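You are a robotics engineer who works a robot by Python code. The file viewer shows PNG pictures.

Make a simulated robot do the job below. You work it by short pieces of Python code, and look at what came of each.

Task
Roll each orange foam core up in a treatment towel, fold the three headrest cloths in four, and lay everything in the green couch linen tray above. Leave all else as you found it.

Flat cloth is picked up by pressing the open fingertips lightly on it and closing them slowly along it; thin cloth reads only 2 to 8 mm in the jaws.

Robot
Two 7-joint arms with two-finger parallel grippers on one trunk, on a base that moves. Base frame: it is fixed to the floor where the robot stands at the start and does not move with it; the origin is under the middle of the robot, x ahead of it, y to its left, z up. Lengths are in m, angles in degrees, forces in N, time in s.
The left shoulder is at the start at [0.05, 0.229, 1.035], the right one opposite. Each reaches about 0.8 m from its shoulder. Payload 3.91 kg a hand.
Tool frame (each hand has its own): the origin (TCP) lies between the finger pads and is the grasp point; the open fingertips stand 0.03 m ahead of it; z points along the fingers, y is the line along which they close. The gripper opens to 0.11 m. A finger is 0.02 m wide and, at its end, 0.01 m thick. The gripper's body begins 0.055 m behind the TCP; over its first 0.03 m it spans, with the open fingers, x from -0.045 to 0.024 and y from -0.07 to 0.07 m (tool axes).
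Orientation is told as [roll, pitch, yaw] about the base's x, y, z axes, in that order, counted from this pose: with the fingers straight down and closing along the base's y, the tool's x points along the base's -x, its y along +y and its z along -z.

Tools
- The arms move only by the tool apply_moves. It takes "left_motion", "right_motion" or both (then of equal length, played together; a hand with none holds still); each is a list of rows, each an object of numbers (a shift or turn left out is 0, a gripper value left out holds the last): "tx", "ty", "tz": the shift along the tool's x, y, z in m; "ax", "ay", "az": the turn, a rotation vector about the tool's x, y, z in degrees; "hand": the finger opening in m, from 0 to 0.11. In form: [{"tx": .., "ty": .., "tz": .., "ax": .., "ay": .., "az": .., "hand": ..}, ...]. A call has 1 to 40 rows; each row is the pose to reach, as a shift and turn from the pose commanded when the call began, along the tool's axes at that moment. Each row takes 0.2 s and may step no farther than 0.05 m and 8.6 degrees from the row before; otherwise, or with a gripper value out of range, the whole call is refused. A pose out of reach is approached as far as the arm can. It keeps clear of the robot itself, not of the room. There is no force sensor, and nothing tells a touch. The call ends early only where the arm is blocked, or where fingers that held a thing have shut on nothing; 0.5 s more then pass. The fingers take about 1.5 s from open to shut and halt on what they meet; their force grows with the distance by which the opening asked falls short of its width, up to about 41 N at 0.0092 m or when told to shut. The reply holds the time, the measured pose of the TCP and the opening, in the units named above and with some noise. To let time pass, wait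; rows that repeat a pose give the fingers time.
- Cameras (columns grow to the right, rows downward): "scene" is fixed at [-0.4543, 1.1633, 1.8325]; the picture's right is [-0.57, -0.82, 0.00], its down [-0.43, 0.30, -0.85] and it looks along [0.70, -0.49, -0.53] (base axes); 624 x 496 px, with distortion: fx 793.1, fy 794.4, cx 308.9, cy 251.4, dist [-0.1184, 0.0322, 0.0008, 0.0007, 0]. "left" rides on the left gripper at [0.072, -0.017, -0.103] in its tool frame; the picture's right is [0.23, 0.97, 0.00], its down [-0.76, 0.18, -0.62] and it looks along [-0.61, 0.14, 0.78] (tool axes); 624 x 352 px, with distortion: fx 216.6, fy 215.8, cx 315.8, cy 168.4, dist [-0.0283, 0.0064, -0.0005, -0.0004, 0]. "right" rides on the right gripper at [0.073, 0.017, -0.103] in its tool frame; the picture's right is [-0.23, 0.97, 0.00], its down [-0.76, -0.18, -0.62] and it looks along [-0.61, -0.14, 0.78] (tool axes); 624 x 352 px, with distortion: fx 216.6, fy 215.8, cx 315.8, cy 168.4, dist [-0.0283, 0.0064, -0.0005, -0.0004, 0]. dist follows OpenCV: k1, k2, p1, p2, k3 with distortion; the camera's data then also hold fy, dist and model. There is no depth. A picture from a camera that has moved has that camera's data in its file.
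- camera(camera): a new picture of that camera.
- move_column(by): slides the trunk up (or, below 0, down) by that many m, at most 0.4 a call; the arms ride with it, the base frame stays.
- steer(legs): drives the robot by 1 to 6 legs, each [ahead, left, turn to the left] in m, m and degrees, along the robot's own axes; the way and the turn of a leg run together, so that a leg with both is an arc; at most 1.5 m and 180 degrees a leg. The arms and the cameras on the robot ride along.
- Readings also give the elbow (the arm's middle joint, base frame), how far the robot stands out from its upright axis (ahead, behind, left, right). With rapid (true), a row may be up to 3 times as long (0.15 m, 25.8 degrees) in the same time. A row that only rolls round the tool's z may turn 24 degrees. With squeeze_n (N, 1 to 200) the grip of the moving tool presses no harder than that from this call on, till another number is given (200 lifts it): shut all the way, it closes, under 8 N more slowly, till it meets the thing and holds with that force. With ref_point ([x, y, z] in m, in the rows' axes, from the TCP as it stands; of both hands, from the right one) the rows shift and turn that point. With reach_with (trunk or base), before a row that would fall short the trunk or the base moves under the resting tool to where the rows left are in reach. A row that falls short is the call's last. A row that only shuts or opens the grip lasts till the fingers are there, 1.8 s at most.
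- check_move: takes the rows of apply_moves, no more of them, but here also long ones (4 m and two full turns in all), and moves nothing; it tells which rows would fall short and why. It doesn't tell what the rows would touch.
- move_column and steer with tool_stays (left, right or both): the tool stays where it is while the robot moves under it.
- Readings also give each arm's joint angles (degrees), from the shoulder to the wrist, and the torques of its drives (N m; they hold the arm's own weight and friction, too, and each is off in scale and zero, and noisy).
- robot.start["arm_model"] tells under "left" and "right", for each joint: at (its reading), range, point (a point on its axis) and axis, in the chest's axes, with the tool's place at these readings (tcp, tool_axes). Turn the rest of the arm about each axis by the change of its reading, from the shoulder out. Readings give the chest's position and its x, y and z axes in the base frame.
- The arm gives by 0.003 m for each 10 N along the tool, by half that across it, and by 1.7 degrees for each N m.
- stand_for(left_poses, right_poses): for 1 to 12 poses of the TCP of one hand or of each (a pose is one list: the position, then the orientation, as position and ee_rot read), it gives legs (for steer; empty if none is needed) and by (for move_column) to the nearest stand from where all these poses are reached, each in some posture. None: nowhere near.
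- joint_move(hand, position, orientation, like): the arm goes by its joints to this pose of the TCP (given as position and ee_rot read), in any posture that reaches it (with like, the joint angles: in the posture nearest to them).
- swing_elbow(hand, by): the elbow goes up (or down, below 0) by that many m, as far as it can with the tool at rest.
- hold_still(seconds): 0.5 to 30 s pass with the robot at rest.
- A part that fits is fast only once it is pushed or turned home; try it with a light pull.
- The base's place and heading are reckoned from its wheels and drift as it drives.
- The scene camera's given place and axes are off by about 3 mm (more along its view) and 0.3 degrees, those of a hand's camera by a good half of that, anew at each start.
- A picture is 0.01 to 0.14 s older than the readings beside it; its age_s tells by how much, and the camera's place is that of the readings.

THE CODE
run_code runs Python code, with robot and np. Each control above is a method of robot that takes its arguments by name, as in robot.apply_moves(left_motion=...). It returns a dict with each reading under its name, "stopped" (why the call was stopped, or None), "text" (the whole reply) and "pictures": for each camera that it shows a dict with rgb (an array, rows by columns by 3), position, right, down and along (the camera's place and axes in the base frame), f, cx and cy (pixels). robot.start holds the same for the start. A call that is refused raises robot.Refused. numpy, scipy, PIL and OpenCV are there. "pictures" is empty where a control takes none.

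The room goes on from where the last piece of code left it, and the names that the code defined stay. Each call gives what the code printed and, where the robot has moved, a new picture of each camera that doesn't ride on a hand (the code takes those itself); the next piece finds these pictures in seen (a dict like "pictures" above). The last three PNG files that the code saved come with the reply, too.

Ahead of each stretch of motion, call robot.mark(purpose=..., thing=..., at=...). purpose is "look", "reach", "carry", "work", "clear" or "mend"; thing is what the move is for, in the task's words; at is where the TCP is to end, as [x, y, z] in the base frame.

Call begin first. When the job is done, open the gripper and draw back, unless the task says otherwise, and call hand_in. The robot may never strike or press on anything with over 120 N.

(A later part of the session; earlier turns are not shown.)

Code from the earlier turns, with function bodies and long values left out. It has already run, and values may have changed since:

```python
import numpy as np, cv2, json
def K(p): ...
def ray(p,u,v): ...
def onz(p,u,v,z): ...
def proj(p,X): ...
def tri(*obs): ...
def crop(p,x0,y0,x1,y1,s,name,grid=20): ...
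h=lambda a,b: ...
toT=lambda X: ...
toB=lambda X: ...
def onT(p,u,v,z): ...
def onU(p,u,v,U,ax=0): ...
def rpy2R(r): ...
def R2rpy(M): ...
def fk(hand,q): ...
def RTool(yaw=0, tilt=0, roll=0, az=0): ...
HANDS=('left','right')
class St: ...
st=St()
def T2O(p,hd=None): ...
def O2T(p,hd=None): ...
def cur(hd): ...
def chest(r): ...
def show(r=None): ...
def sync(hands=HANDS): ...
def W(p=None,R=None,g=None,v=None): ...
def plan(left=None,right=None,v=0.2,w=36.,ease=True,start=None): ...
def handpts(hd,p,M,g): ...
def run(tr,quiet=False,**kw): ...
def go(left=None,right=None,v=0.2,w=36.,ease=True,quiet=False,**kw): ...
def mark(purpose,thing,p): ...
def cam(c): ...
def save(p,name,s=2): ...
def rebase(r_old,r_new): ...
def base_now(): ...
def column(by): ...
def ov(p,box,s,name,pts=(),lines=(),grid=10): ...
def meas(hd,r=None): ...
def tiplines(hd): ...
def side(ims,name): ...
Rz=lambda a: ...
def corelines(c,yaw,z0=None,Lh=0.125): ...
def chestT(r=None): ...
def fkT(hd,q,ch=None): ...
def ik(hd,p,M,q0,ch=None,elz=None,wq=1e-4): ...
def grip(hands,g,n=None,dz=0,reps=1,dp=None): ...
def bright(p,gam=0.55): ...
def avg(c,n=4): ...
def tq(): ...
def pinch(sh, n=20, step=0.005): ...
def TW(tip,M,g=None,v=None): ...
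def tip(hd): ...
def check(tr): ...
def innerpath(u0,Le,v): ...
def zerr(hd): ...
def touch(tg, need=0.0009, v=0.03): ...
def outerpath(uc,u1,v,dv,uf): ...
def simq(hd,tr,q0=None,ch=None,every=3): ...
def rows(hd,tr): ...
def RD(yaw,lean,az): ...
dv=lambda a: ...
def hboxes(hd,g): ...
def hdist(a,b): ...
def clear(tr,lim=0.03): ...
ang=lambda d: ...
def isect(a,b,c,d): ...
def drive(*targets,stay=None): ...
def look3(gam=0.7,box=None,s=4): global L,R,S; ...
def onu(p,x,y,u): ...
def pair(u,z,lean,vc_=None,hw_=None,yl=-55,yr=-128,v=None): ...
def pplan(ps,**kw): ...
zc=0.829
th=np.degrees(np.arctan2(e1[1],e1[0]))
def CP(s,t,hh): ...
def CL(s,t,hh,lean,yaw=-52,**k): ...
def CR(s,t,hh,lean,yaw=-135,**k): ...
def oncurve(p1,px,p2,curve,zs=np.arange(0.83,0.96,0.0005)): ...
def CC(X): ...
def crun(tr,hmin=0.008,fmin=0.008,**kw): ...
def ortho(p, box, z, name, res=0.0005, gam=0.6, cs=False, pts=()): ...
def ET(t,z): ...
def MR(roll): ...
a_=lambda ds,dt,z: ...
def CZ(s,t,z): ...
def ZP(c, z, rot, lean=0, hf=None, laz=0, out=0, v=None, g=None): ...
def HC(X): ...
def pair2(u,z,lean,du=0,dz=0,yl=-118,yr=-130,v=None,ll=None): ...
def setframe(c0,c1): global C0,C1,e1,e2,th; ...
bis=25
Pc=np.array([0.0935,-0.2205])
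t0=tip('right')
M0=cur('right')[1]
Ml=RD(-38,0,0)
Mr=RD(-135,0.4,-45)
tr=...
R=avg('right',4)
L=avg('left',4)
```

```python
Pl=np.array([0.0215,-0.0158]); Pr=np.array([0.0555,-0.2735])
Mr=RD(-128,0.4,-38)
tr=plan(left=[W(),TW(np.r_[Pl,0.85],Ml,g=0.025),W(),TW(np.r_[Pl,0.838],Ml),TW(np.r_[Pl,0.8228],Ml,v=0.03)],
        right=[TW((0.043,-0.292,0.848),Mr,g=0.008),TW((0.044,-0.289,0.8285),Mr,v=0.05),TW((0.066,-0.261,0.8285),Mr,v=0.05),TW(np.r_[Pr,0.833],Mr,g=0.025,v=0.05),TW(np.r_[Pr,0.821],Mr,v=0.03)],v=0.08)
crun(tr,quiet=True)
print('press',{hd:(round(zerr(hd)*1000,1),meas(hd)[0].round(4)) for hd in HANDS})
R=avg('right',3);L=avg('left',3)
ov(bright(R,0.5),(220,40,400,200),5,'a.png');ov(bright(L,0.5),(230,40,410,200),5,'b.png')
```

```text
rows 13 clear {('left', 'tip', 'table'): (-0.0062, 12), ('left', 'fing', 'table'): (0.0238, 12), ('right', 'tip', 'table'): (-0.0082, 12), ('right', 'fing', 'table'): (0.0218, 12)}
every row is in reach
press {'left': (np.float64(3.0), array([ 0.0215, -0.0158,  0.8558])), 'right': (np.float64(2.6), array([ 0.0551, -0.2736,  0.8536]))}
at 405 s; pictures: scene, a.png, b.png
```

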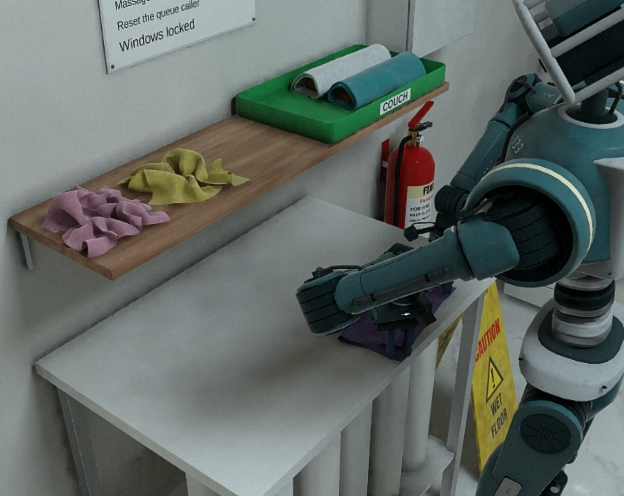

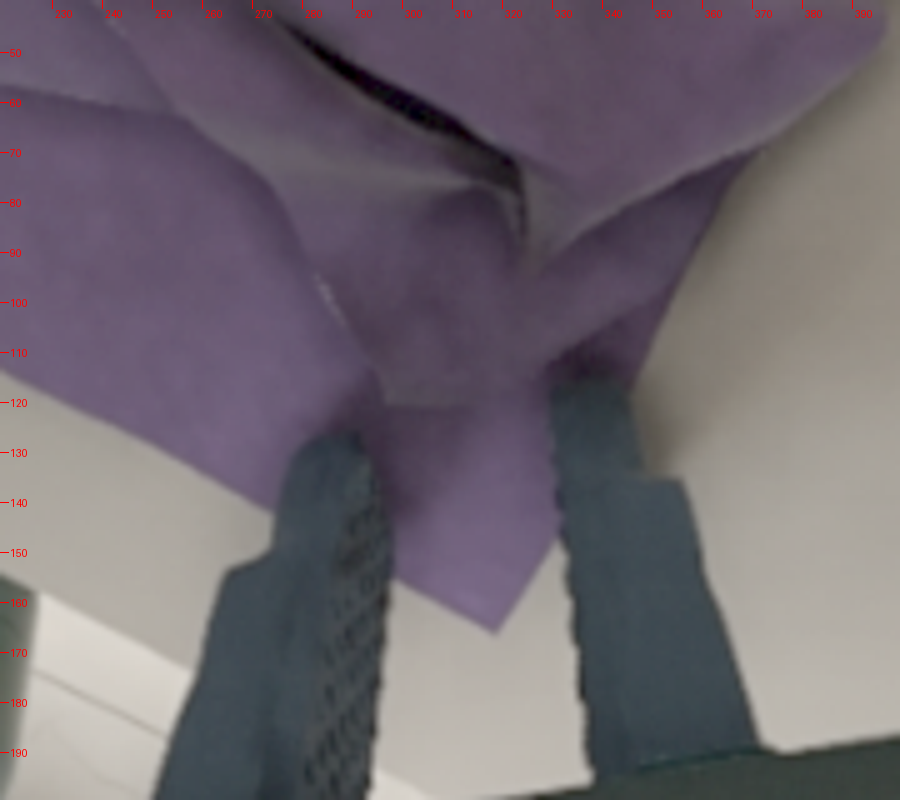

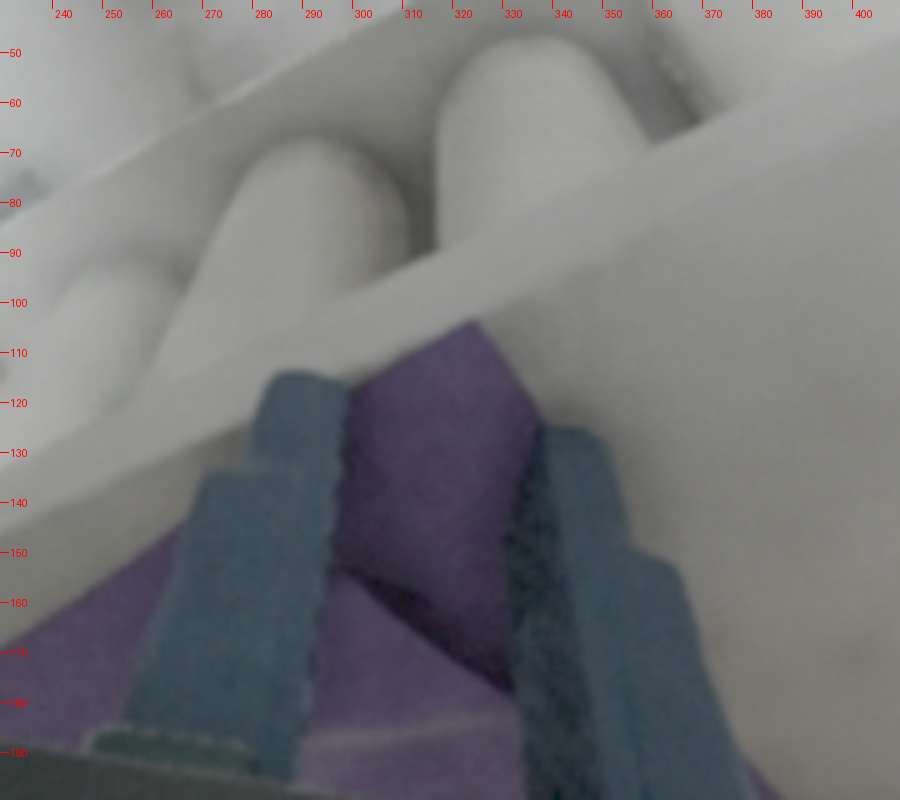

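```python
pinch({'left':np.r_[-np.array(dv(-38))[:2]*0.003,0],'right':np.r_[-np.array(dv(52))[:2]*0.0064,0]},n=20,step=0.005)
ok=all(st.r[hd+'_grip_width']>0.0011 for hd in HANDS)
if ok:
    tl,trr=tip('left'),tip('right')
    mark('work','purple headrest cloth',trr+[0.0,0.005,0.1])
    crun(plan(left=[TW(tl+[0,0,0.02],Ml,v=0.05),TW(tl+[0.0,-0.003,0.07],RD(-42,-6,0))],right=[TW(trr+[0,0,0.02],Mr,v=0.05),TW(trr+[-0.01,0.008,0.072],RD(-128,-6,0))],v=0.1))
look3(0.5,box=(320,230,480,380),s=6)
```

```text
t 405.8 stopped None | chest T [-0.277 -0.101  1.278] hdg 7.2 out [0.4, 0.3, 0.4, 0.53]
  left [ 0.0203 -0.0149  0.8558] err mm [ 1.1 -0.9  3. ] deg [ 0.1 -0.3  0. ] w 0.0 q [60, 24, -104, 108, 54, -76, 47] elb [-0.02  0.27  1.13]
  right [ 0.0525 -0.2771  0.8538] err mm [1.1 1.3 2.8] deg [ 0.7 -0.4  0.1] w 0.0014 q [76, 50, -124, 116, -123, 56, 34] elb [ 0.03 -0.52  1.22]
at 406 s; pictures: scene, a.png, b.png, c.png
```

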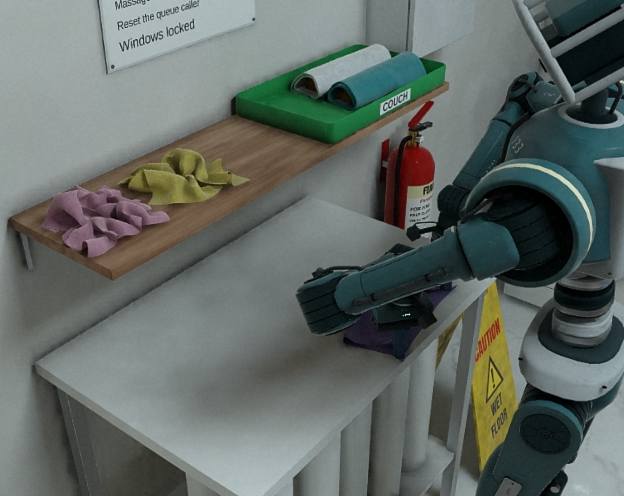

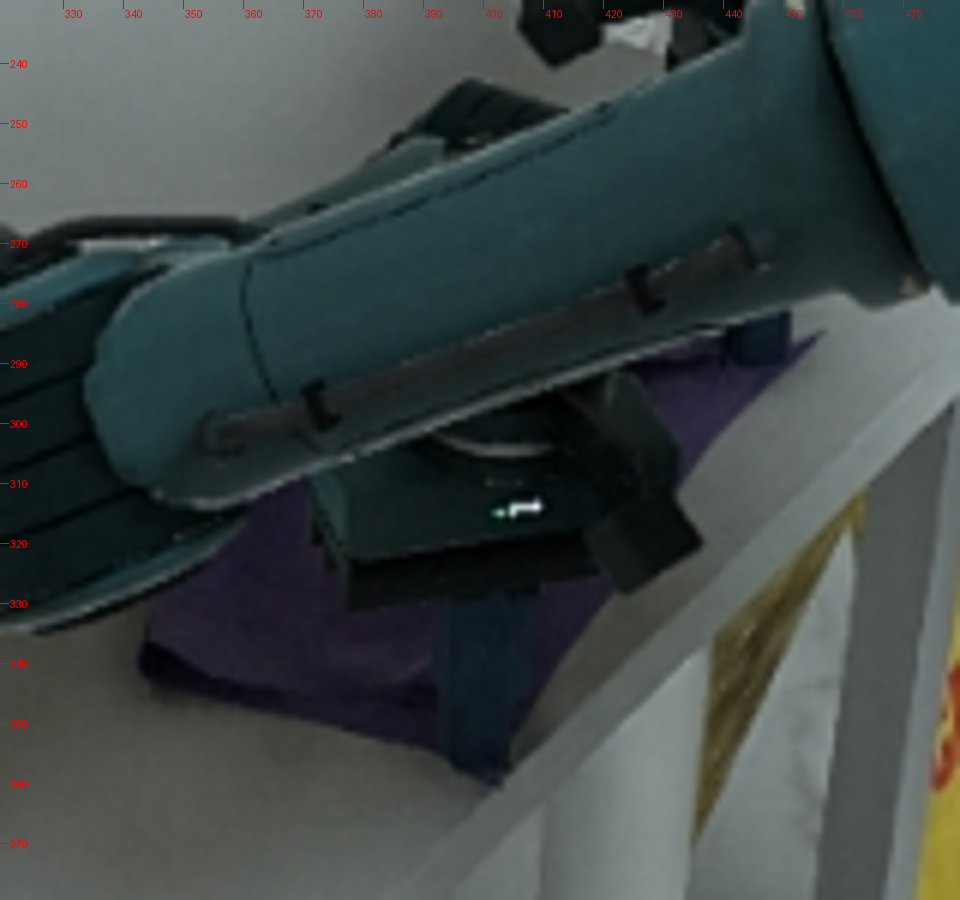

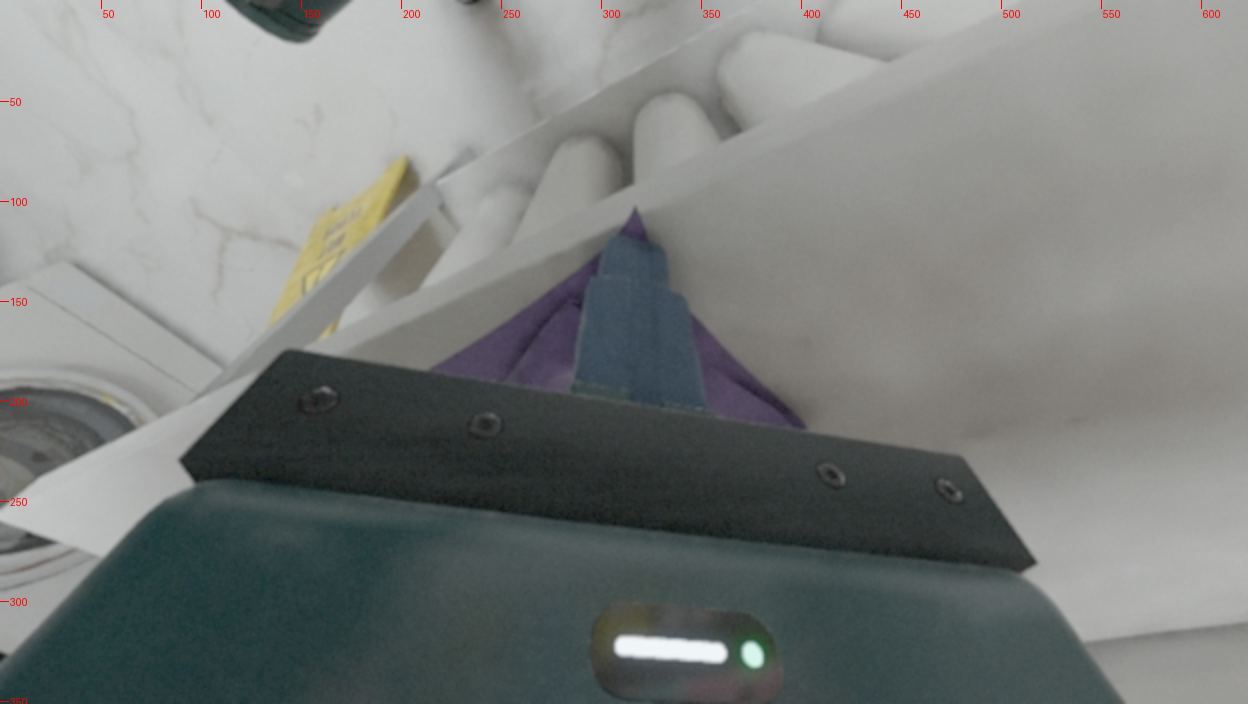

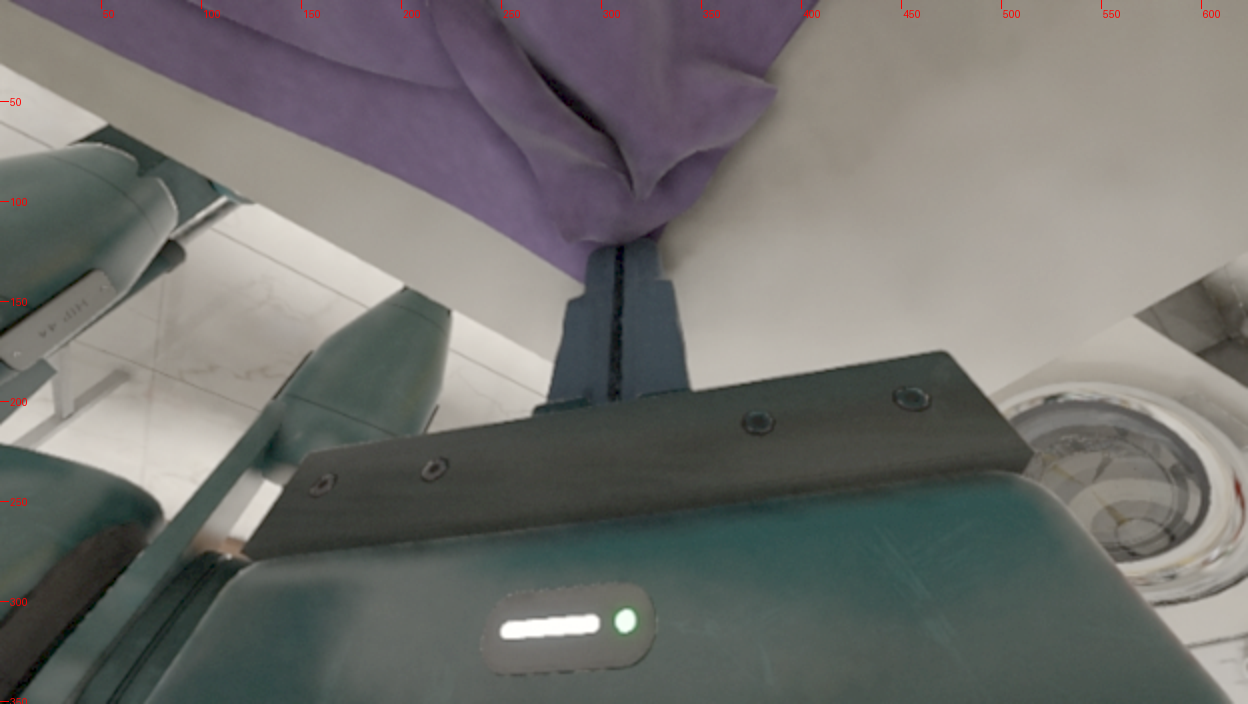

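```python
Pl=np.array([0.0275,-0.0215]); tl=tip('left')
mark('mend','purple headrest cloth',np.r_[Pl,0.856])
tr=plan(left=[TW(np.r_[tl[:2],0.8295],Ml,v=0.03),TW((0.04,-0.038,0.8295),Ml,v=0.05),TW(np.r_[Pl,0.835],Ml,g=0.031,v=0.05),TW(np.r_[Pl,0.8215],Ml,v=0.03)],v=0.08)
crun(tr,quiet=True)
print('press',round(zerr('left')*1000,1),meas('left')[0].round(4))
L=avg('left',3);ov(bright(L,0.5),(230,40,410,200),5,'b.png')
```

```text
rows 10 clear {('left', 'tip', 'table'): (-0.0075, 9), ('left', 'fing', 'table'): (0.0225, 9)}
every row is in reach
press 4.4 [ 0.0273 -0.0226  0.8559]
at 409 s; pictures: scene, b.png
```

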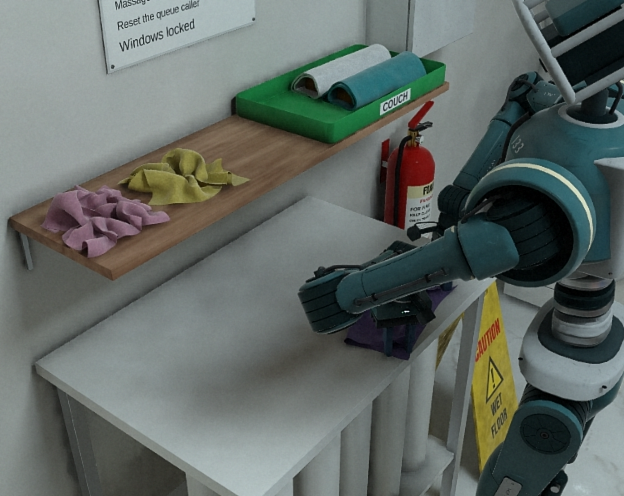

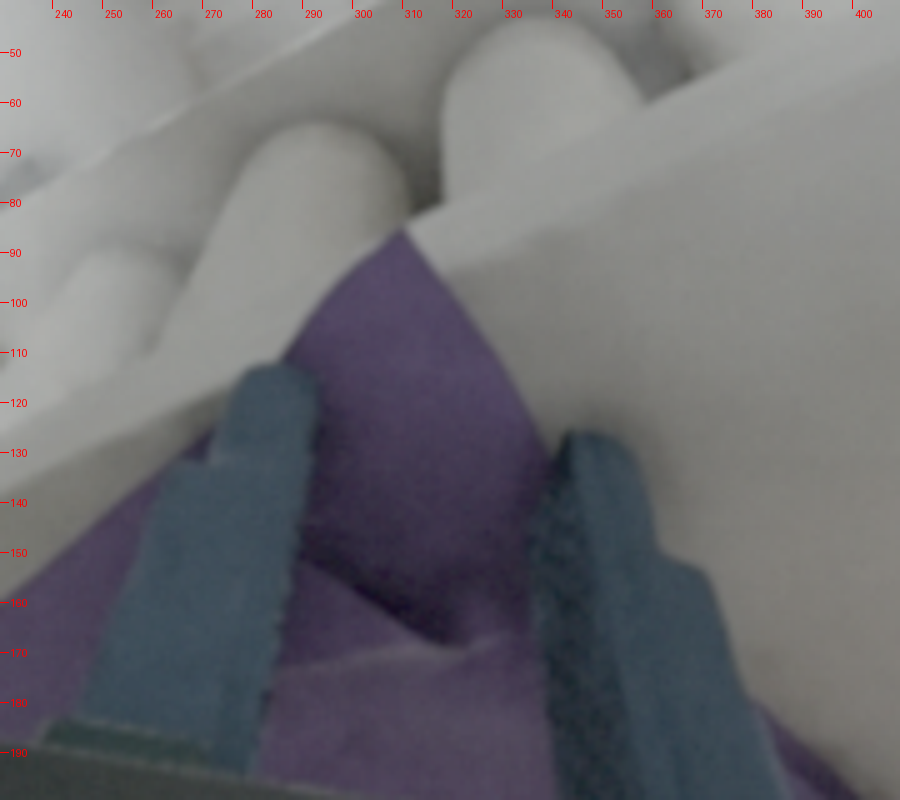

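```python
yv=cur('left')[1][:,1]
pinch({'left':np.r_[-np.array(dv(-38))[:2]*0.003,0]-yv*0.008},n=20,step=0.0047)
ok=all(st.r[hd+'_grip_width']>0.0011 for hd in HANDS)
if ok:
    tl,trr=tip('left'),tip('right')
    mark('work','purple headrest cloth',trr+[0.0,0.005,0.1])
    crun(plan(left=[TW(tl+[0,0,0.02],Ml,v=0.05),TW(tl+[0.0,0.003,0.075],RD(-42,-6,0))],right=[TW(trr+[0,0.002,0.02],Mr,v=0.05),TW(trr+[-0.015,0.008,0.076],RD(-128,-6,0))],v=0.1))
look3(0.5,box=(320,230,480,380),s=6)
```

```text
t 410.2 stopped None | chest T [-0.277 -0.101  1.278] hdg 7.2 out [0.4, 0.3, 0.39, 0.53]
  left [ 0.0218 -0.0265  0.8556] err mm [ 1.6 -0.5  4.1] deg [-0.  -0.5 -0.1] w 0.0 q [59, 22, -103, 107, 54, -77, 47] elb [-0.02  0.26  1.12]
  right [ 0.052  -0.2779  0.8537] err mm [0.7 0.5 2.7] deg [ 0.5 -0.3  0.1] w 0.0014 q [76, 50, -124, 116, -123, 56, 34] elb [ 0.03 -0.52  1.22]
at 410 s; pictures: scene, a.png, b.png, c.png
```

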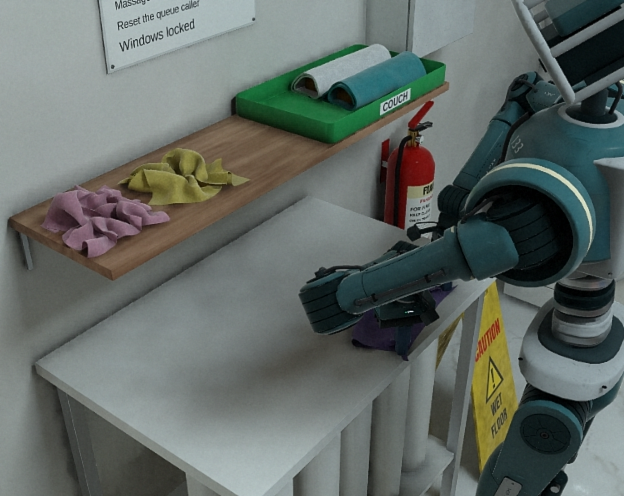

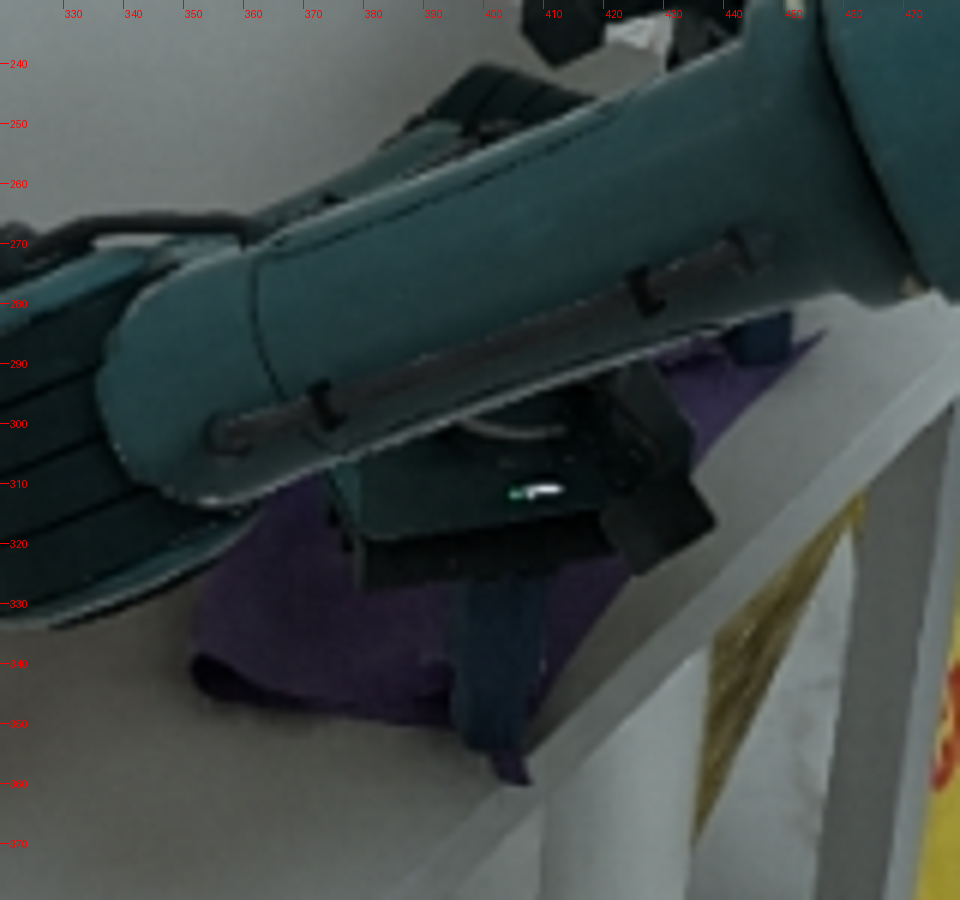

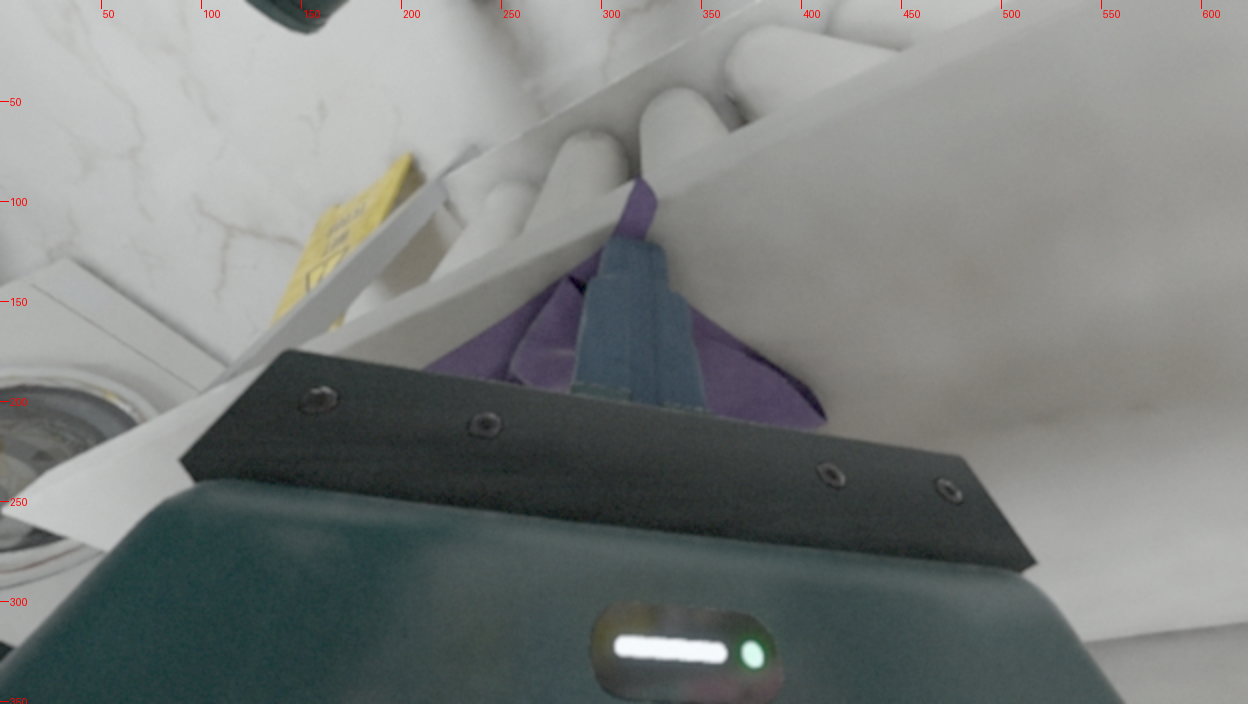

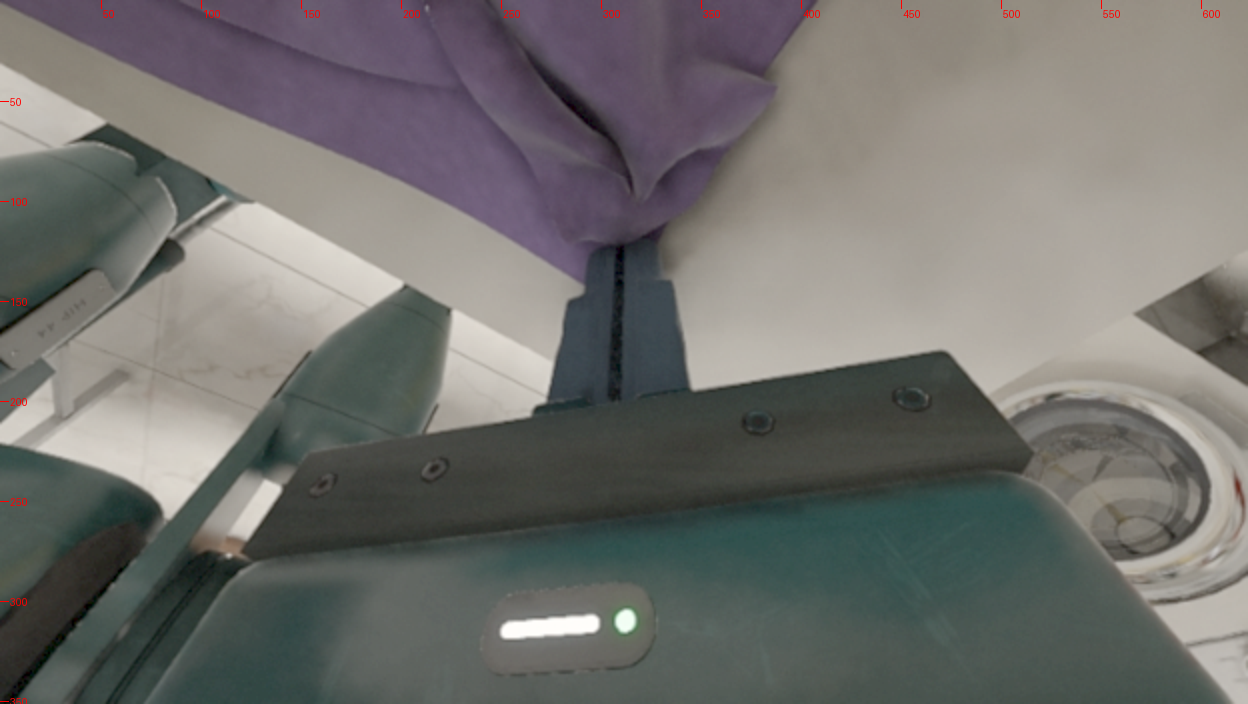

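```python
tl=tip('left')
go(left=[TW(np.r_[tl[:2],0.834],Ml,v=0.04),TW(np.r_[tl[:2]+[0.003,-0.003],0.845],Ml,g=0.04)],quiet=True)
L=avg('left',4);ov(bright(L,0.45),(230,40,410,200),5,'a.png');ortho(L,(-0.02,0.1,-0.09,0.04),zc+0.001,'b.png',res=0.00017,gam=0.45)
S=avg('scene',4);ov(bright(S,0.45),(375,325,425,370),16,'c.png',lines=tiplines('left'))
```

```text
at 412 s; pictures: scene, a.png, b.png, c.png
```

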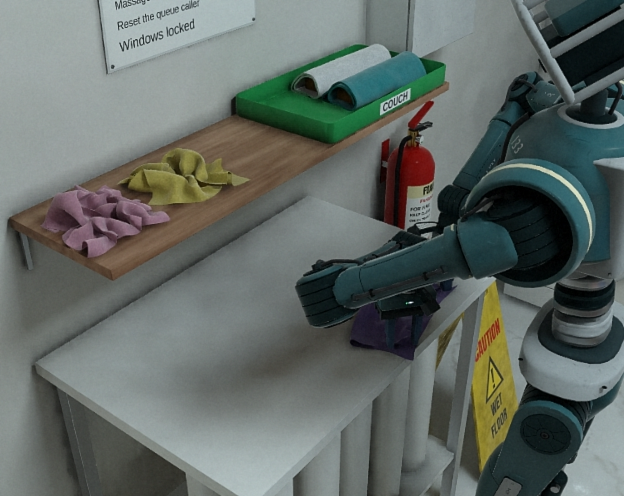

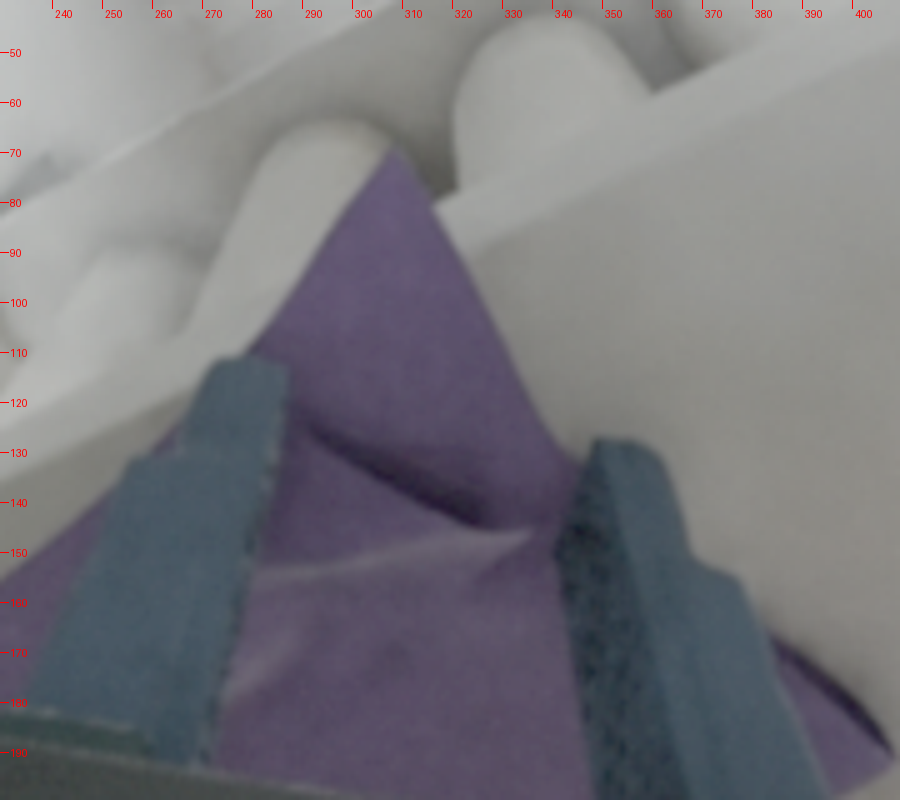

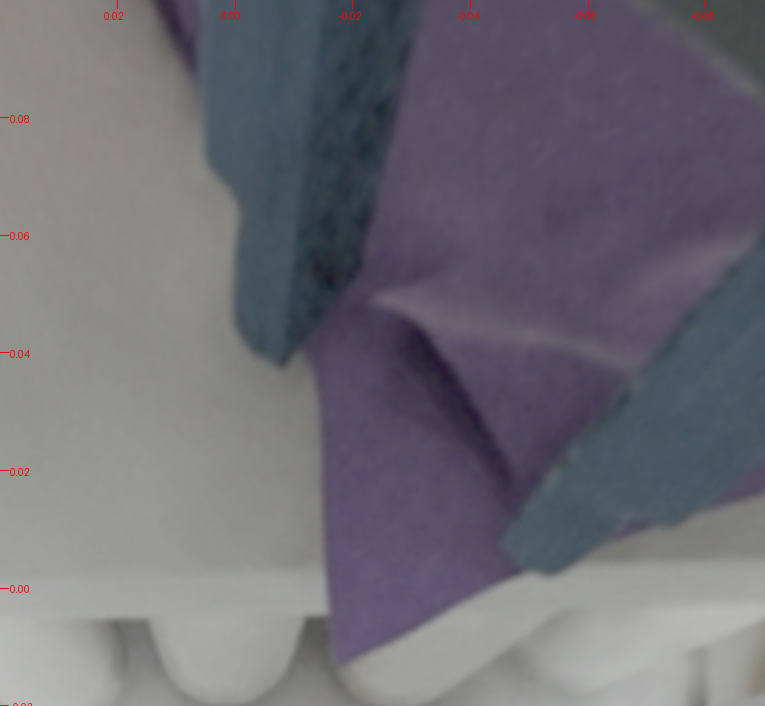

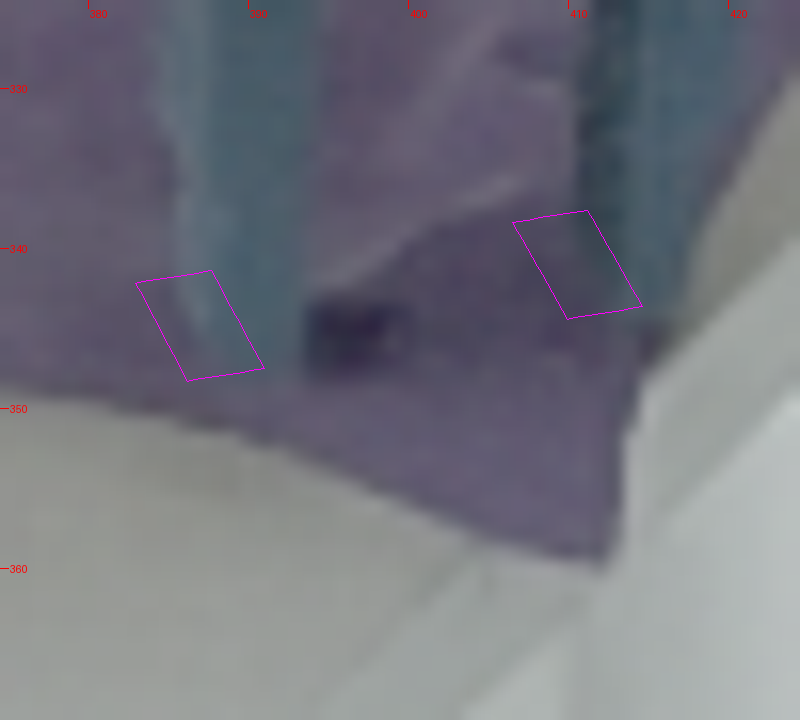

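```python
Ml=RD(0,0,0); Pl=np.array([-0.0095,-0.028])
mark('reach','purple headrest cloth',np.r_[Pl,0.848])
tr=plan(left=[TW((0.0,-0.027,0.846),RD(-8,0,0),g=0.04),TW(np.r_[Pl,0.836],Ml,v=0.05),TW(np.r_[Pl,0.8175],Ml,v=0.03)],v=0.08,w=42)
print(clear(tr)); crun(tr,quiet=True,fmin=-0.01)
print('err',round(zerr('left')*1000,1),meas('left')[0].round(4))
L=avg('left',3);ov(bright(L,0.45),(230,60,410,220),5,'a.png')
S=avg('scene',4);ov(bright(S,0.45),(385,330,435,375),16,'c.png')
```

```text
{('left', 'tip', 'table'): (-0.0005, 9), ('left', 'fing', 'table'): (0.0185, 9)}
rows 10 clear {('left', 'tip', 'table'): (-0.0005, 9), ('left', 'fing', 'table'): (0.0185, 9)}
every row is in reach
err 0.1 [-0.0099 -0.0279  0.8476]
at 414 s; pictures: scene, a.png, c.png
```

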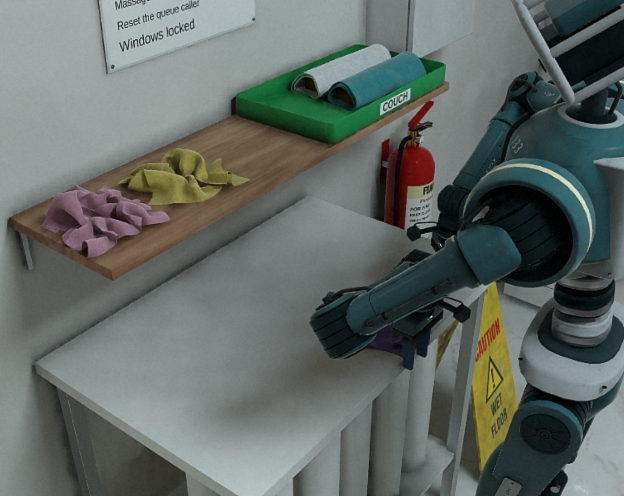

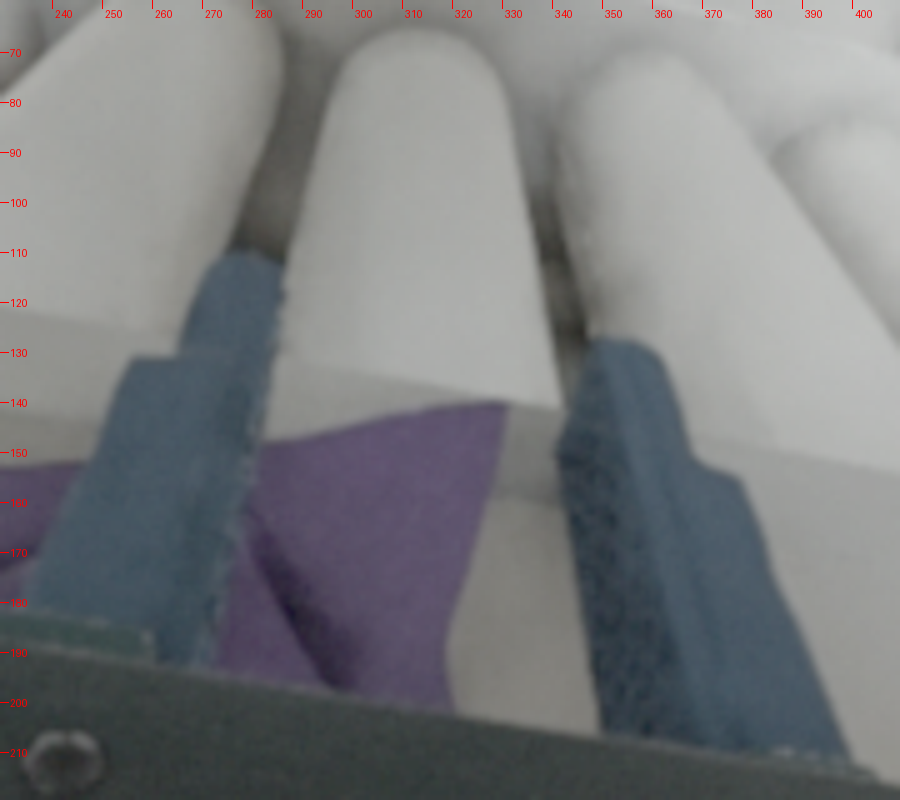

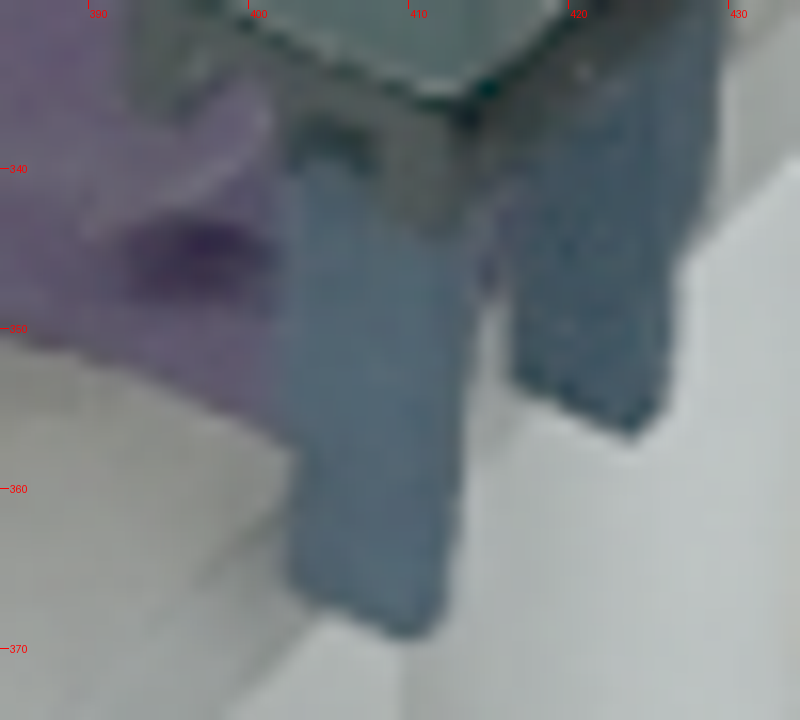

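```python
pinch({'left':np.array([0,0.0,0])+np.array([0,0.0075,0])},n=20,step=0.007)
ok=all(st.r[hd+'_grip_width']>0.0006 for hd in HANDS)
if ok:
    tl,trr=tip('left'),tip('right')
    mark('work','purple headrest cloth',trr+[0.0,0.005,0.1])
    crun(plan(left=[TW(tl+[-0.001,0,0.025],Ml,v=0.05),TW(tl+[0.015,0.0,0.08],RD(-25,-6,0))],right=[TW(trr+[0,0.002,0.02],Mr,v=0.05),TW(trr+[-0.02,0.008,0.076],RD(-128,-6,0))],v=0.1))
look3(0.5,box=(320,230,480,380),s=6)
```

```text
t 415.8 stopped None | chest T [-0.277 -0.101  1.278] hdg 7.2 out [0.4, 0.3, 0.4, 0.53]
  left [-0.0101 -0.0197  0.8475] err mm [-0.6  0.8 -0. ] deg [-0.   0.2  0.1] w 0.0014 q [51, 25, -99, 112, 48, -82, 85] elb [-0.05  0.27  1.09]
  right [ 0.0521 -0.2779  0.8537] err mm [0.7 0.5 2.7] deg [ 0.5 -0.4  0.1] w 0.0014 q [76, 50, -124, 116, -123, 56, 34] elb [ 0.03 -0.52  1.22]
rows 8 clear {('left', 'tip', 'table'): (-0.0001, 0), ('left', 'fing', 'table'): (0.0221, 0), ('right', 'tip', 'table'): (-0.0056, 0), ('right', 'fing', 'table'): (0.0243, 0)}
every row is in reach
t 417.9 stopped None | chest T [-0.276 -0.101  1.278] hdg 7.2 out [0.4, 0.3, 0.4, 0.54]
  left [ 0.0085 -0.0203  0.9271] err mm [-0.1  0.2 -0.2] deg [ 0.   0.2 -0.1] w 0.0014 q [63, 25, -95, 115, 67, -87, 60] elb [-0.02  0.28  1.14]
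  right [ 0.0345 -0.271   0.9273] err mm [-0.2 -0.4  0.5] deg [ 0.  -0.1  0. ] w 0.0014 q [84, 54, -120, 125, -108, 66, 30] elb [ 0.02 -0.54  1.25]
at 418 s; pictures: scene, a.png, b.png, c.png
```

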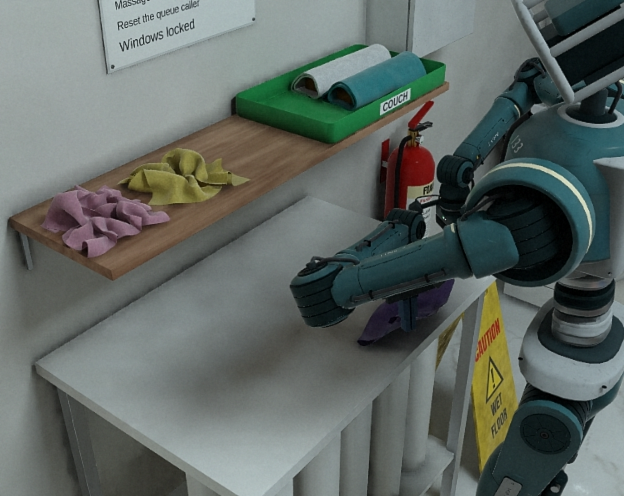

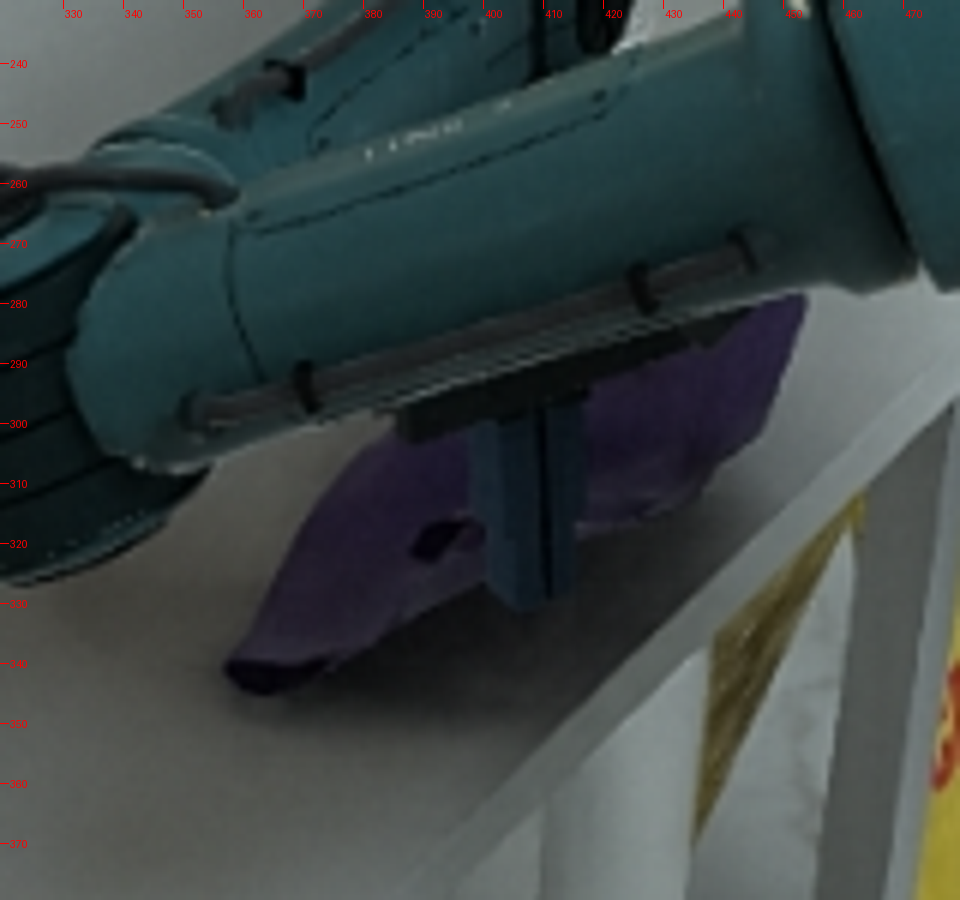

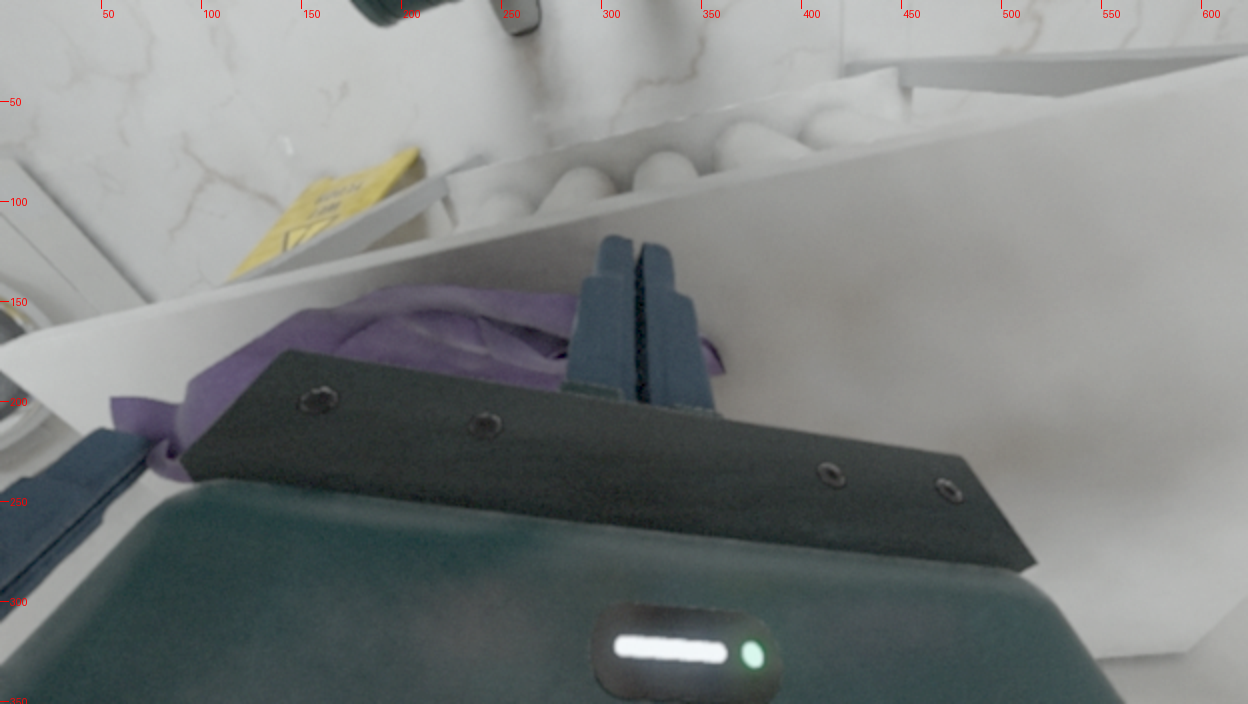

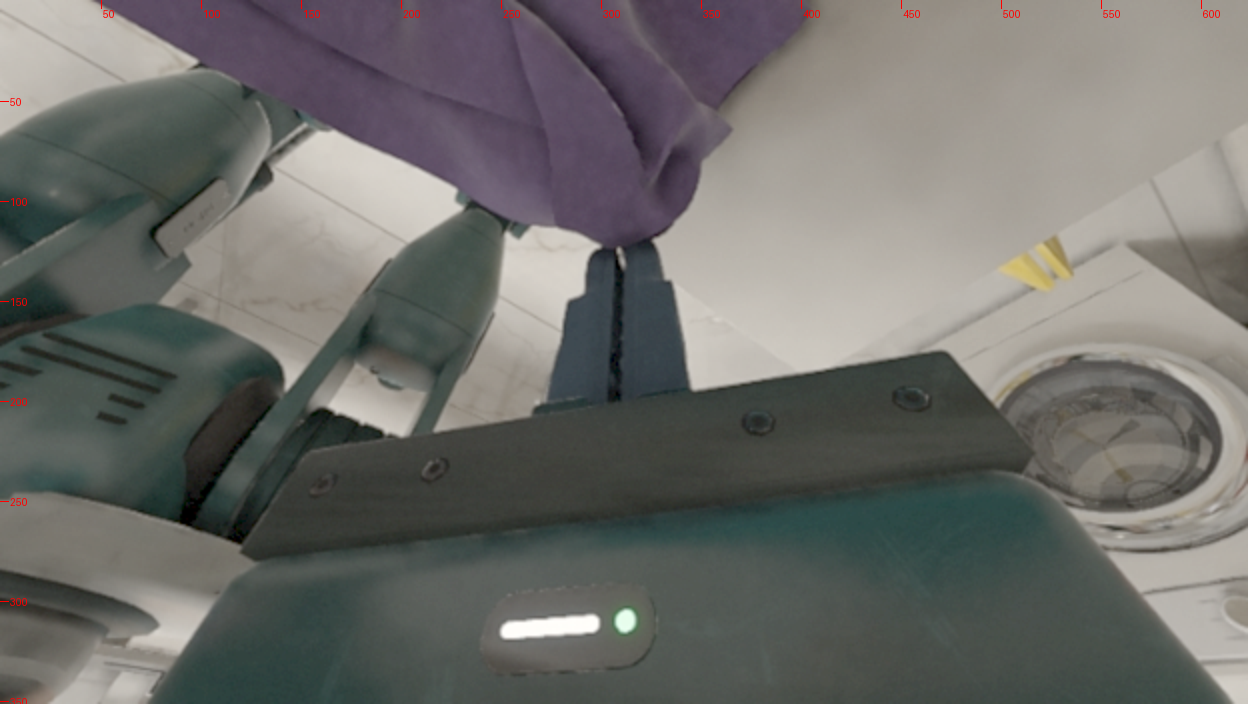

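```python
vc=-0.135; hw=0.129
tr=plan(left=[TW((0.05,vc+hw-0.006,1.0),RD(-42,-4,0)),TW((0.04,vc+hw-0.003,1.12),RD(-50,-6,0)),TW((-0.025,vc+hw,1.16),RD(-52,-16,0))],
        right=[TW((0.06,vc-hw+0.002,1.005),RD(-130,-6,0)),TW((0.04,vc-hw,1.125),RD(-130,-8,0)),TW((-0.025,vc-hw,1.165),RD(-130,-18,0))],v=0.14,w=40)
mark('work','purple headrest cloth',tr['right'][-1][0])
simq('left',tr)
crun(tr)
look3(0.55,box=(340,140,540,390),s=4)
```

```text
0 [64, 25, -94, 115, 69, -88, 57] 0.0 [-0.01  0.28  1.15]
   3 [74, 25, -87, 116, 79, -93, 42] 0.0 [0.   0.28 1.2 ]
   6 [82, 25, -79, 117, 92, -101, 38] 0.0 [0.01 0.28 1.24]
   9 [88, 24, -72, 117, 107, -107, 38] 0.0 [0.02 0.28 1.27]
   11 [89, 24, -70, 121, 116, -107, 43] 0.0 [0.02 0.28 1.28]
rows 12 clear {}
every row is in reach
t 420.8 stopped None | chest T [-0.276 -0.101  1.278] hdg 7.2 out [0.4, 0.3, 0.41, 0.55]
  left [-0.017  -0.0065  1.189 ] err mm [-0.3 -0.5  0.2] deg [ 0.3  0.  -0. ] w 0.0014 q [95, 26, -76, 121, 119, -101, 41] elb [0.01 0.29 1.31]
  right [-0.0172 -0.266   1.1939] err mm [-1.5 -2.   0.4] deg [ 0.2 -0.4 -0.1] w 0.0014 q [117, 60, -97, 134, -52, 95, 32] elb [-0.01 -0.56  1.35]
at 421 s; pictures: scene, a.png, b.png, c.png
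```

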